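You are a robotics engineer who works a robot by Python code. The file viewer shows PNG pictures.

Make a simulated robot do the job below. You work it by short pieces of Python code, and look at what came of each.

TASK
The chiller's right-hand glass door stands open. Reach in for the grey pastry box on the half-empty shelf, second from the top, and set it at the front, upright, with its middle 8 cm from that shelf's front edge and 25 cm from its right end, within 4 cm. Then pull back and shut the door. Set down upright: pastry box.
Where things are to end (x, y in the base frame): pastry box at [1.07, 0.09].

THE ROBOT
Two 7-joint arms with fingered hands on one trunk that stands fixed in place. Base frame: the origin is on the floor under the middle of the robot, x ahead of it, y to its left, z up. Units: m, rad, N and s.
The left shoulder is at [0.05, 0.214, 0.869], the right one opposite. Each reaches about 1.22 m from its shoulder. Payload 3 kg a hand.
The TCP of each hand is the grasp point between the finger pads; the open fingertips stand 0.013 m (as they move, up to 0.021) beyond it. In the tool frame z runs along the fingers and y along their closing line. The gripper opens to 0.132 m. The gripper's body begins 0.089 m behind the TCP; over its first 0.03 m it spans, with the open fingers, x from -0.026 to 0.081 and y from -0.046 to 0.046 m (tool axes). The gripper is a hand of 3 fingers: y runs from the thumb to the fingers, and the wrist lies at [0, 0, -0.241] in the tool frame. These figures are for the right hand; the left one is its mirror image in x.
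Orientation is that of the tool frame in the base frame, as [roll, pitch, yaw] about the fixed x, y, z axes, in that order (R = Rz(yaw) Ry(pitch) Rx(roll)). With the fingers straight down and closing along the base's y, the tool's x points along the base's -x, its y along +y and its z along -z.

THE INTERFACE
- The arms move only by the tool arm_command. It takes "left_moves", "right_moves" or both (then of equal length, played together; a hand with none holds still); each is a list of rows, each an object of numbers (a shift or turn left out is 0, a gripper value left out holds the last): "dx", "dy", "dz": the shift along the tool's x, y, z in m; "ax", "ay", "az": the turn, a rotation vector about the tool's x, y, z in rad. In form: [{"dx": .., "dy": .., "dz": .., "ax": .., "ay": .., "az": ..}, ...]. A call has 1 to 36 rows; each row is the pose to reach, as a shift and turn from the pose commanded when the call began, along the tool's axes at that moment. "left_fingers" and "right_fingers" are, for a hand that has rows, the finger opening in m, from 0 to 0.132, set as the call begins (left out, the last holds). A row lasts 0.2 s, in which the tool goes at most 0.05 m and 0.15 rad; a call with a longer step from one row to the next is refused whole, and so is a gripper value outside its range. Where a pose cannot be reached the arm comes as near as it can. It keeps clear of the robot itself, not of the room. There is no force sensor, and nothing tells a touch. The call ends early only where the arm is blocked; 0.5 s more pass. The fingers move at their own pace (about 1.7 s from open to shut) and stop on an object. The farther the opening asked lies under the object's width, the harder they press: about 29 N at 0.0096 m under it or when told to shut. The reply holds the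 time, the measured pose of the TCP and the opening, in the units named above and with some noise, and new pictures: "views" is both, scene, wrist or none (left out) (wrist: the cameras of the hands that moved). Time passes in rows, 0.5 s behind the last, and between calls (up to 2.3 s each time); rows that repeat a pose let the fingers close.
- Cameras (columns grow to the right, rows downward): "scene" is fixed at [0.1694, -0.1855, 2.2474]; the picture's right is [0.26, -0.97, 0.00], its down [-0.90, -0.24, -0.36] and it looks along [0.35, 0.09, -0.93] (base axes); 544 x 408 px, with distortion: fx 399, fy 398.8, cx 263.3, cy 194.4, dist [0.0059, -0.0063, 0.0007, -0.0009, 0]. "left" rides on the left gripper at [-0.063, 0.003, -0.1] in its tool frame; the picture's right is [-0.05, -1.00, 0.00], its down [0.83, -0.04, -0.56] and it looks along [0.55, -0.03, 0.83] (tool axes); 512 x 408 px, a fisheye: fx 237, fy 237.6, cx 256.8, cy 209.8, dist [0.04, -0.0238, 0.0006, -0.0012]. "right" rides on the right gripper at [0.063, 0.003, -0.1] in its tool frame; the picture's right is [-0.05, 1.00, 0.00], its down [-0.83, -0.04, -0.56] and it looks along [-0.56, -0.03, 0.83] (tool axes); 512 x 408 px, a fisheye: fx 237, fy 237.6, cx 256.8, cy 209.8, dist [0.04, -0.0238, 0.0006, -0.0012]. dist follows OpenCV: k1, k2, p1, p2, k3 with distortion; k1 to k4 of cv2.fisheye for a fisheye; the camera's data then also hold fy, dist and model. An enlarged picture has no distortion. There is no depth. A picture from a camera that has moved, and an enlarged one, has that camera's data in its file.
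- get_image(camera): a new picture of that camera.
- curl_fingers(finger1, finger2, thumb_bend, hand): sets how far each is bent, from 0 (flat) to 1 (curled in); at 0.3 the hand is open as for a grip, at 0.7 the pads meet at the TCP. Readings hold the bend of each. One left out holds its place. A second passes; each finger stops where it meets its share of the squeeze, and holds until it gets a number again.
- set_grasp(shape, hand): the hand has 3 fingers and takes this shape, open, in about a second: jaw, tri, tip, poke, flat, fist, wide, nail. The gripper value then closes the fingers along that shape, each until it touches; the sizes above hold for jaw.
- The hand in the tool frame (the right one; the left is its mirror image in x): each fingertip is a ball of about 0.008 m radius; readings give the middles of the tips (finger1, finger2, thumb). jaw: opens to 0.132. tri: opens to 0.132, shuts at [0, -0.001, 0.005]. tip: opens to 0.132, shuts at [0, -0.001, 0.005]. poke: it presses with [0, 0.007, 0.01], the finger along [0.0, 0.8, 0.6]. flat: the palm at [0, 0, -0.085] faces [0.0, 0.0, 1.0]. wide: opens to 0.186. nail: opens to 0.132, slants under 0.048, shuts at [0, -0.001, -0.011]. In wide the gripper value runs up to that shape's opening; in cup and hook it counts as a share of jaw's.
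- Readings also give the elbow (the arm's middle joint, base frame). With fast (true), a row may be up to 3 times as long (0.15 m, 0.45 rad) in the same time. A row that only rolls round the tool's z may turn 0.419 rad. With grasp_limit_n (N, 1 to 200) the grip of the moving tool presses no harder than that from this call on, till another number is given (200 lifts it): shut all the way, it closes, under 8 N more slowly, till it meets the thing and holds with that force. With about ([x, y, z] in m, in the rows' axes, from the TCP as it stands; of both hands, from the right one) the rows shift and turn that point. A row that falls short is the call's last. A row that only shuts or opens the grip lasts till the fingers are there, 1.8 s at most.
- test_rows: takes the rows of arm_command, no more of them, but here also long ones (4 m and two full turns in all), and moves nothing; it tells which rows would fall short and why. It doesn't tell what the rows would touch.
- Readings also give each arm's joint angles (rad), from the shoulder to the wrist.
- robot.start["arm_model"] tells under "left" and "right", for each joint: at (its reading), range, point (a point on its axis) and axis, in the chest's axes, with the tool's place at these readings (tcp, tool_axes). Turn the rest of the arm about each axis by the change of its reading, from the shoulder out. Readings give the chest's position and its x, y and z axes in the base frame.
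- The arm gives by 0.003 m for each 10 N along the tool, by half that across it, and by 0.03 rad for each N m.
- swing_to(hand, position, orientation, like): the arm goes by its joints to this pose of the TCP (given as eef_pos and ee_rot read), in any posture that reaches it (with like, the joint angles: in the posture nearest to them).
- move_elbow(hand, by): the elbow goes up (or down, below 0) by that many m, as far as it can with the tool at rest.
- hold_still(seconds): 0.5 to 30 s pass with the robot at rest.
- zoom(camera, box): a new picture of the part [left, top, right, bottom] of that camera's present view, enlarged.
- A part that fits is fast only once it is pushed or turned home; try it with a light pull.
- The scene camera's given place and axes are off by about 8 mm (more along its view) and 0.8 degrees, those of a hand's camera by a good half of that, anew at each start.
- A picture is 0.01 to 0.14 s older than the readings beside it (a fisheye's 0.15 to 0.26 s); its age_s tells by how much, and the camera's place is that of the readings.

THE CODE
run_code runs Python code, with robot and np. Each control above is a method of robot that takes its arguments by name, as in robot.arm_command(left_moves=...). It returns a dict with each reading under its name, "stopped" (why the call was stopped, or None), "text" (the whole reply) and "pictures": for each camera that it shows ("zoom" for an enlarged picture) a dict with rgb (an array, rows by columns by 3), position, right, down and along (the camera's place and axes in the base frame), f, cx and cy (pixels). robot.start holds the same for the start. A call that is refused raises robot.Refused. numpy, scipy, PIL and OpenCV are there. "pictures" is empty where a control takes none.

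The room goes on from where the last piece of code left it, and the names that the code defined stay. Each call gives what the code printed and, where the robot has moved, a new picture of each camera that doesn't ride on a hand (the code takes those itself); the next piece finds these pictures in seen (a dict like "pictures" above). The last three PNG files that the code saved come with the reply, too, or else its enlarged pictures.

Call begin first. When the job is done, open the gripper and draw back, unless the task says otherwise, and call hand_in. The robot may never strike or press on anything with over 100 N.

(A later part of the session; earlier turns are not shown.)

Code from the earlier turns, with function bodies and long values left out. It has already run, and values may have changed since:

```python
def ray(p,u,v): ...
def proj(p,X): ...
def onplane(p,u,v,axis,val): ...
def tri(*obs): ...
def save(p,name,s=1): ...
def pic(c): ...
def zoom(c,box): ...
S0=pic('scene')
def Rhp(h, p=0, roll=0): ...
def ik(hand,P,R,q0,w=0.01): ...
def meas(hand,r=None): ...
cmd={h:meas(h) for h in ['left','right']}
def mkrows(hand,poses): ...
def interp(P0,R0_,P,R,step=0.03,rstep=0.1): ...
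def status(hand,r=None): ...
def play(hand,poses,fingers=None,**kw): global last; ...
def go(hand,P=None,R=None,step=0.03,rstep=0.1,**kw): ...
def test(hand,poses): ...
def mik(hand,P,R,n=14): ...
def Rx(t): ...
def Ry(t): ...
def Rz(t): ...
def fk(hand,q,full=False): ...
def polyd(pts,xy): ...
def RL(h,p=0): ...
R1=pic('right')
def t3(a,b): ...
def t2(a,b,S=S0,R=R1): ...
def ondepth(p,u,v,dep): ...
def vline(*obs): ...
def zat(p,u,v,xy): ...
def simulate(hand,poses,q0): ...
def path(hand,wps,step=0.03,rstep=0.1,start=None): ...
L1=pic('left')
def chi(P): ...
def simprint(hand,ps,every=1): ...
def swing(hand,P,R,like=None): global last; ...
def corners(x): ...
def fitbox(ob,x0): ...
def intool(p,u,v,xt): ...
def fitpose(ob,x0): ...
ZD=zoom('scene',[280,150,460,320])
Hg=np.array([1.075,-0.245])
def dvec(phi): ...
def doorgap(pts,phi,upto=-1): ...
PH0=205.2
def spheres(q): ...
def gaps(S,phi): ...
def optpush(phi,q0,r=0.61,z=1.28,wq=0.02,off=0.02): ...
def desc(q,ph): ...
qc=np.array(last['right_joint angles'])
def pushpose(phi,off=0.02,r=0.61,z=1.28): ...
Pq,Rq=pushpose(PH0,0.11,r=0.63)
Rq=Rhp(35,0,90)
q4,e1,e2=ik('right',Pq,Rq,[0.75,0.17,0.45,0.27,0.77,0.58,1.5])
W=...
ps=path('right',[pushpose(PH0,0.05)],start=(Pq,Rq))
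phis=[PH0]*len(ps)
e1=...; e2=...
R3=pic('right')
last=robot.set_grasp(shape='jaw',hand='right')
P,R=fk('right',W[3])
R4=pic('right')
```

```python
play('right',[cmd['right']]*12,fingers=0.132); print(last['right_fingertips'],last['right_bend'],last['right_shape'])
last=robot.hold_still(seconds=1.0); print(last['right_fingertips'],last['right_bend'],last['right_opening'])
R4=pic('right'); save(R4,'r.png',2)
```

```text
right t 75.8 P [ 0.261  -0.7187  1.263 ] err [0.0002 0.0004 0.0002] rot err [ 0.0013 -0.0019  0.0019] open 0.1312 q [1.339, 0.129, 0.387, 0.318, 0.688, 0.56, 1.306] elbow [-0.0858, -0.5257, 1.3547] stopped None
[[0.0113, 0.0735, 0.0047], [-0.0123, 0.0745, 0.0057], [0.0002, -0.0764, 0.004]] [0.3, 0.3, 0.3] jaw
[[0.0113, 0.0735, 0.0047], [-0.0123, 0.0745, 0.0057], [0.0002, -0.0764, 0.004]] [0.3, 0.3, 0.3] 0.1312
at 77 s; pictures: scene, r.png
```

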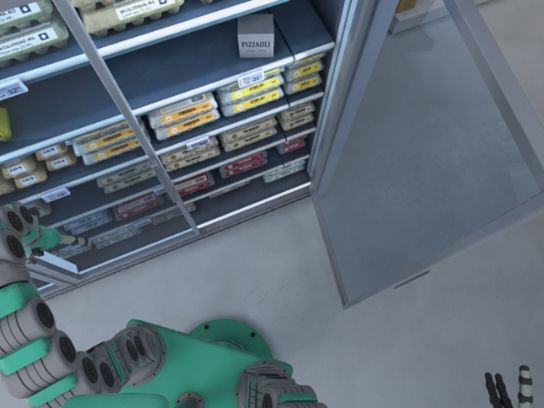

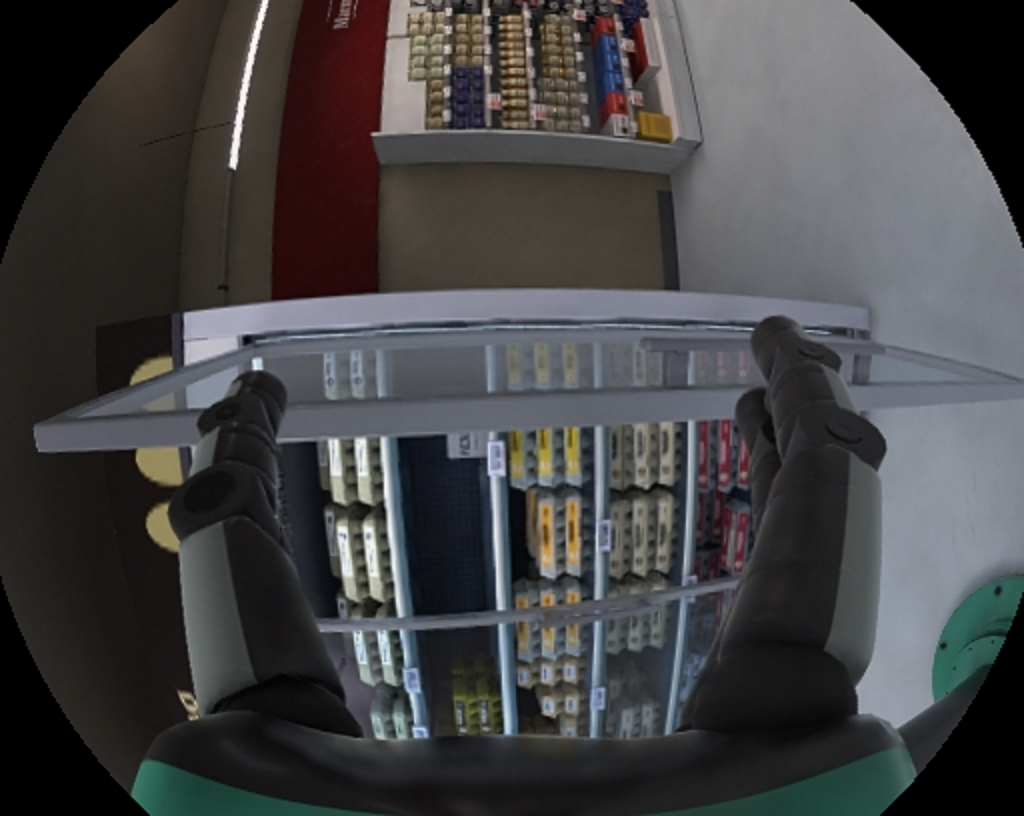

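```python
print('edge outer',vline((R4,500/2,395/2),(R3,560/2,20/2),(R3,688/2,170/2),(S0,690/2,615/2)))
print('edge mid',vline((R4,500/2,415/2),(R3,400/2,12/2),(S0,690/2,615/2),(S0,1080/2,405/2)))
print('handle',vline((R4,680/2,345/2),(R3,632/2,42/2),(ZD,828/2,588/2)))
print('hinge',vline((R4,500/2,338/2),(S0,745/2,20/2),(L1,790/2,20/2),(R1,215/2,200/2)))
play('right',[cmd['right']]*10,fingers=0.0,grasp_limit_n=15); print(last['right_fingertips'])
swing('right',Pq,Rq,q4)
R5=pic('right'); save(R5,'r.png',2)
```

```text
edge outer (array([ 0.4722, -0.5393]), [0.0047, 0.0046, 0.0015, 0.0038])
edge mid (array([ 0.4534, -0.5072]), [0.0244, 0.0266, 0.0101, 0.0015])
handle (array([ 0.4842, -0.5791]), [0.0032, 0.0046, 0.0031])
hinge (array([ 1.0491, -0.2377]), [0.0114, 0.0101, 0.0144, 0.0119])
right t 83.6 P [ 0.261  -0.7187  1.263 ] err [0.0002 0.0004 0.0002] rot err [ 0.0013 -0.0019  0.0019] open 0.0001 q [1.339, 0.129, 0.387, 0.318, 0.688, 0.56, 1.306] elbow [-0.0858, -0.5257, 1.3547] stopped None
[[0.0126, 0.0028, 0.0044], [-0.0121, 0.002, 0.0032], [-0.0004, -0.003, 0.0019]]
right t 86.5 P [ 0.5518 -0.612   1.28  ] err [0.     0.0008 0.    ] rot err [ 0.0029  0.0011 -0.0021] open 0.0001 q [0.712, 0.199, 0.389, 0.25, 0.923, 0.572, 1.417] elbow [0.1499, -0.59, 1.3174] stopped None
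at 86 s; pictures: scene, r.png
```

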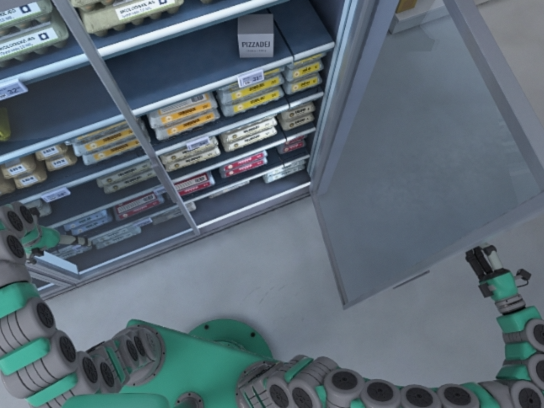

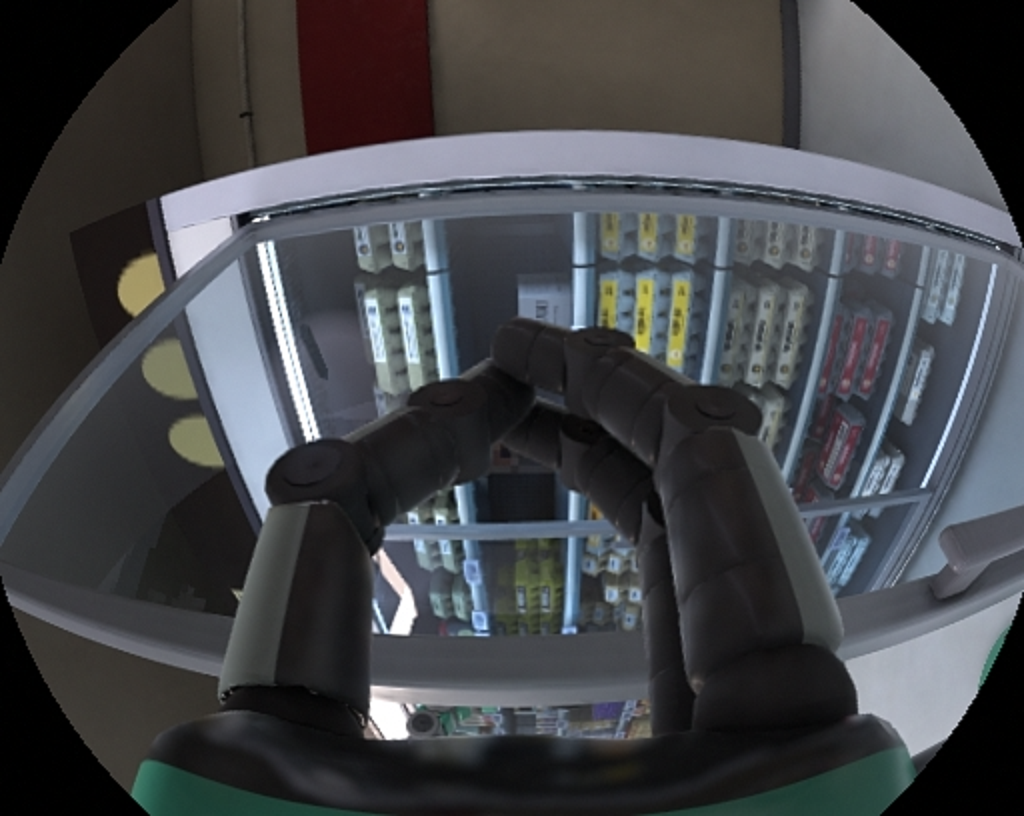

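```python
print('edge outer',vline((R4,500/2,395/2),(R5,500/2,688/2)),'glass/frame',vline((R4,500/2,392/2),(R5,500/2,636/2)), 'hinge',vline((R4,500/2,340/2),(R5,500/2,198/2),(S0,745/2,20/2)))
def pushpose(phi,off=0.02,r=0.61,z=1.28):
    d,o=dvec(phi); xy=Hg+r*d+off*o
    hd=np.interp(phi,[127,140,153,166,179,192,205],[48,56,62,64,63,57,47])
    pt=np.interp(phi,[127,150,175,205],[15,12,0,0])
    return np.r_[xy,z],Rhp(hd,pt,90)
ps=path('right',[pushpose(PH0,0.05)],step=0.015,rstep=0.05)
ps+=path('right',[pushpose(PH0,0.02)],step=0.006,start=ps[-1])
ps+=[pushpose(ph) for ph in [204.6,204,203.3,202.5,201.6,200.7]+list(np.arange(199.7,190,-1.0))+[190.1,189.8]]
r=test('right',ps)
if 'every row' in r['text']:
    play('right',ps); print(last['right_fingertips']); desc(np.array(last['right_joint angles']),190)
    R6=pic('right'); save(R6,'r.png',2)
```

```text
edge outer (array([ 0.4721, -0.5456]), [0.0, 0.0]) glass/frame (array([ 0.4903, -0.5336]), [0.0, 0.0]) hinge (array([ 1.0234, -0.2444]), [0.0073, 0.0061, 0.0015])
every row is in reach
right fingertips at the last pose, as now bent (base frame): [[0.49, -0.371, 1.277], [0.469, -0.359, 1.278], [0.478, -0.367, 1.283]]
right t 92.5 P [ 0.4781 -0.3689  1.2808] err [ 0.0008 -0.0004  0.0008] rot err [ 0.0013 -0.0032 -0.0028] open 0.0001 q [0.756, 0.084, 0.386, 0.419, 0.745, 0.562, 1.244] elbow [0.1069, -0.5153, 1.3553] stopped None
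[[0.0126, 0.0028, 0.0044], [-0.0121, 0.002, 0.0032], [-0.0004, -0.003, 0.0019]]
190 [0.76 0.08 0.39 0.42 0.74 0.56 1.24] [ 0.48 -0.37  1.28] hd 58 pitch 0 x [ 0.85 -0.53 -0.  ] [0.225 0.193 0.139 0.097 0.04  0.101]
at 93 s; pictures: scene, r.png
```

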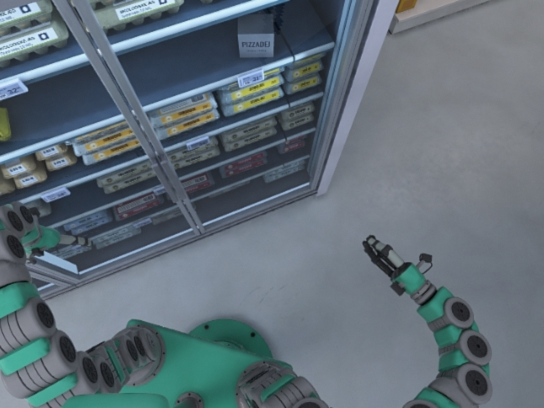

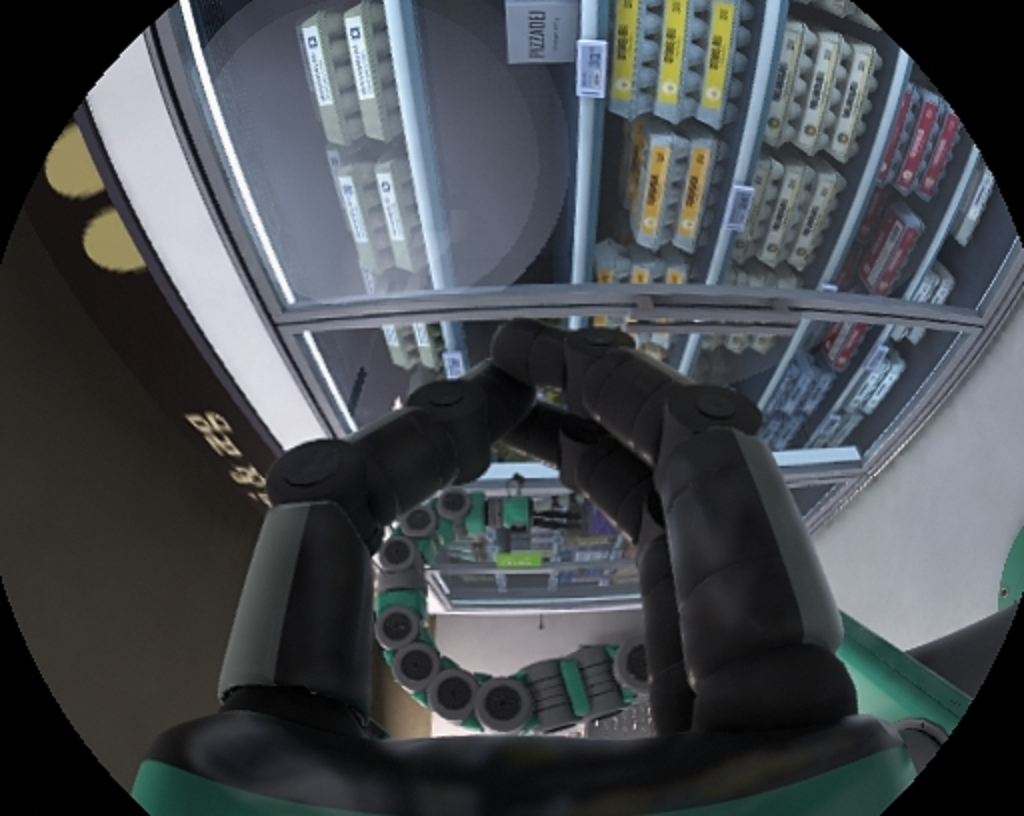

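```python
last=robot.hold_still(seconds=2.0)
ZS=zoom('scene',[150,170,270,260]); save(ZS,'zs.png',2)
ZT=zoom('scene',[50,0,170,90]); save(ZT,'zt.png',2)
ZR=zoom('right',[250,110,420,200]); save(ZR,'zr.png',2)
```

```text
at 95 s; pictures: scene, zs.png, zt.png, zr.png
```

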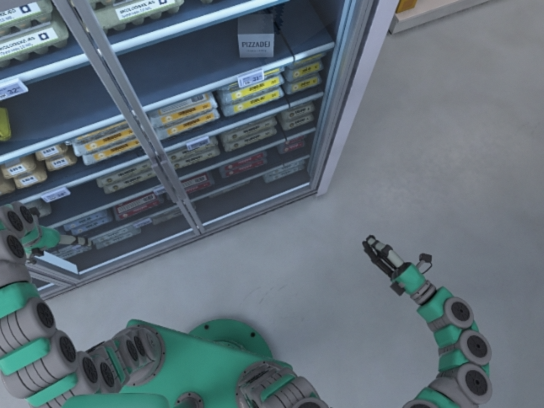

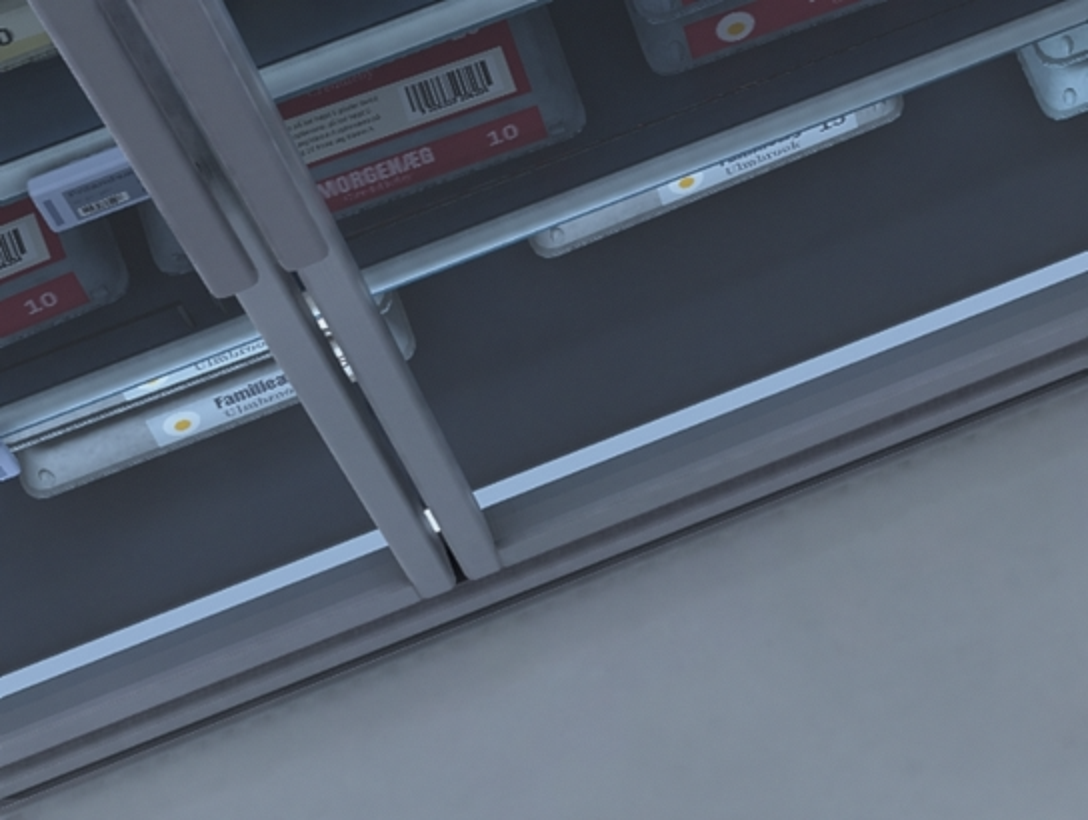

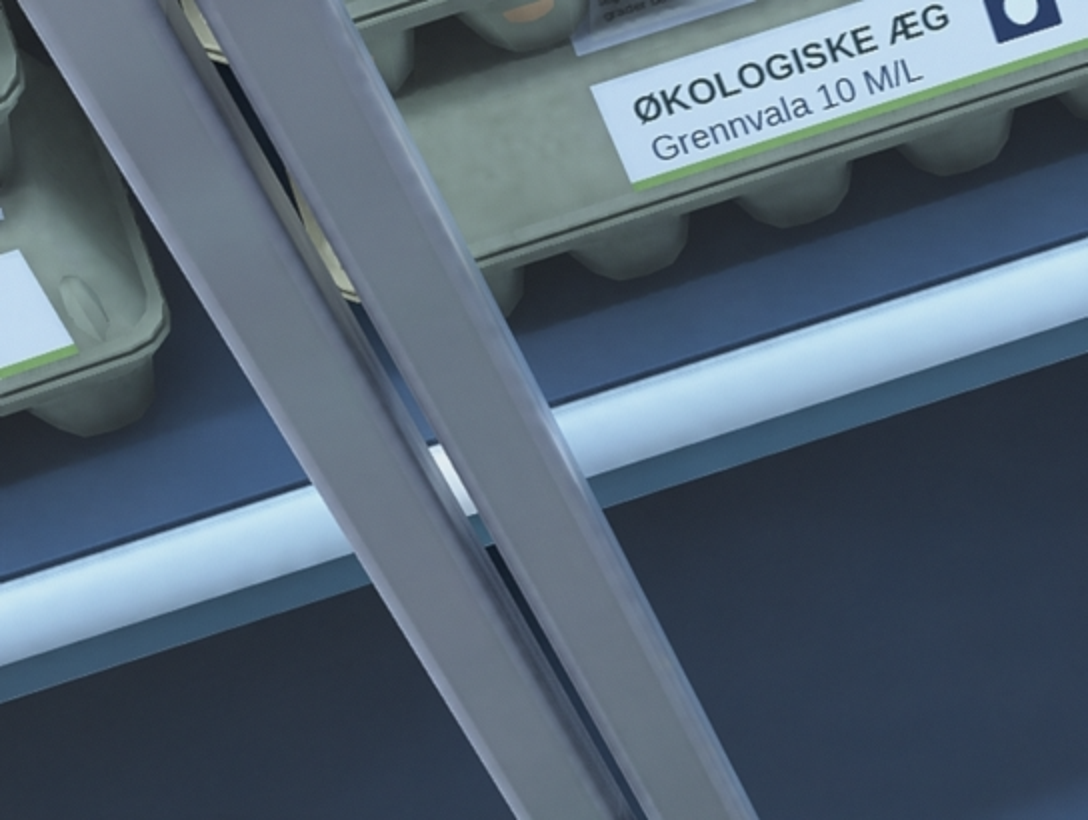

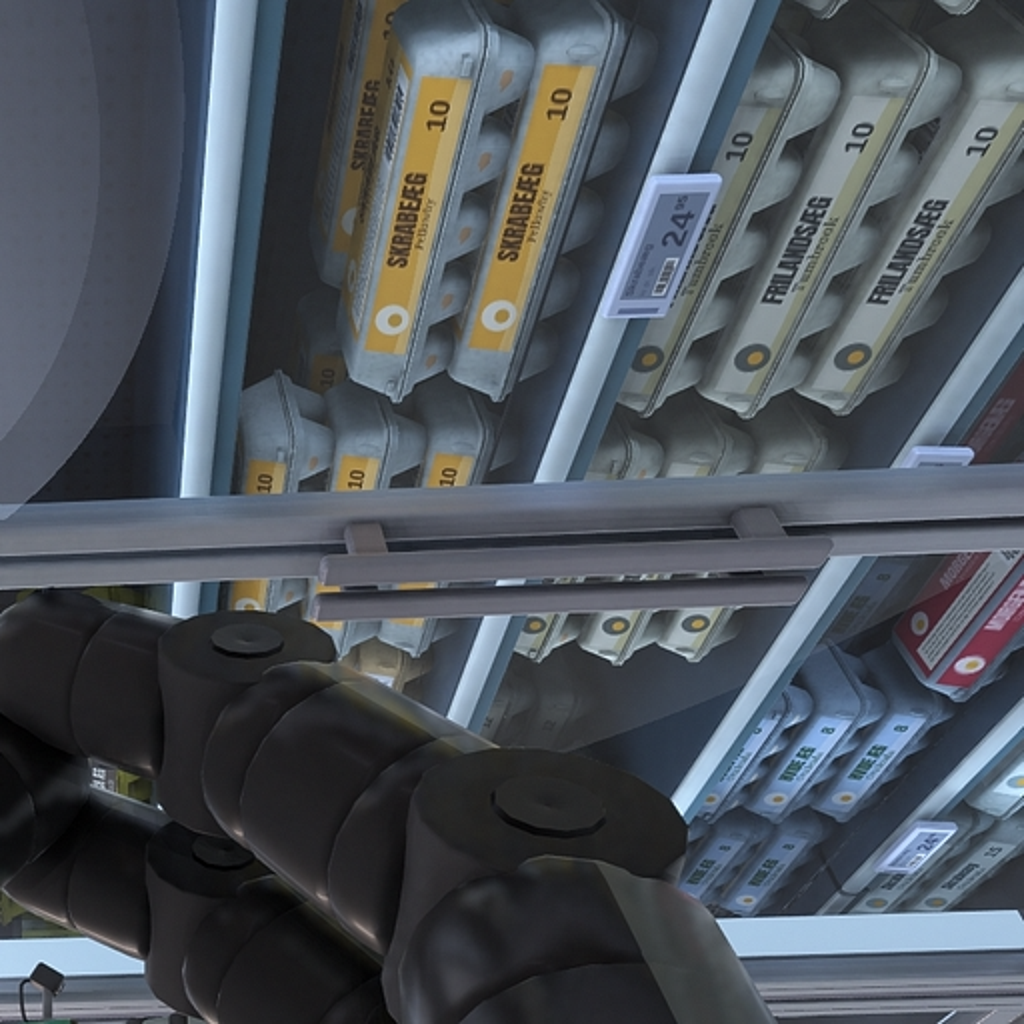

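```python
play('right',[cmd['right']]*10,fingers=0.132)
for nm,u,v,z in [('left handle',236,293,0.80),('right handle',306,267,0.80),('left stile',440,594,0.106),('right stile',484,577,0.106)]:
    print(nm,chi(onplane(ZS,u/2,v/2,2,z)))
ZF=zoom('scene',[200,0,350,112]); save(ZF,'zf.png',2)
print(last['left_opening'],last['right_opening'])
```

```text
right t 97.3 P [ 0.478  -0.3691  1.2807] err [ 0.0007 -0.0006  0.0007] rot err [ 0.0024 -0.0015 -0.0028] open 0.131 q [0.756, 0.084, 0.386, 0.419, 0.745, 0.562, 1.246] elbow [0.1069, -0.5153, 1.3553] stopped None
left handle [ 0.6994 -0.1923  0.8   ]
right handle [ 0.6682 -0.1923  0.8   ]
left stile [ 0.6977 -0.1313  0.106 ]
right stile [ 0.6693 -0.1313  0.106 ]
0.132 0.131
at 97 s; pictures: scene, zf.png
```

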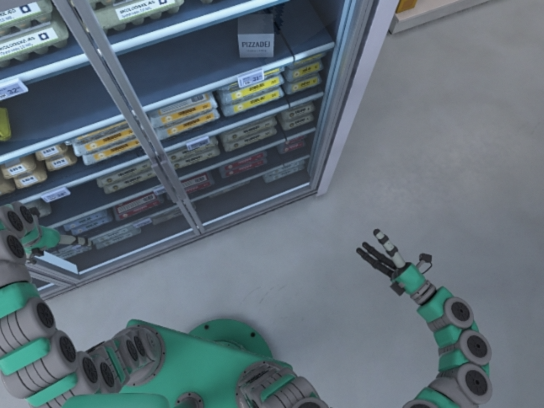

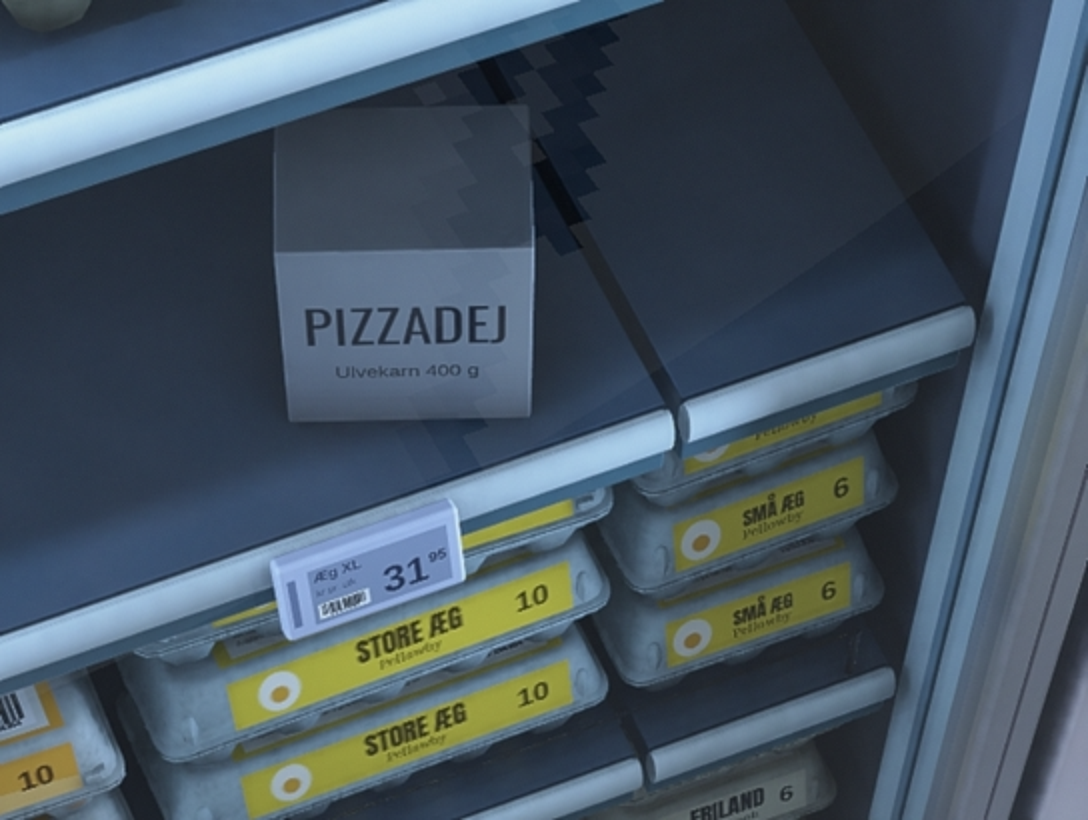

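Request:
hand_in()

```text
Handed in.
```

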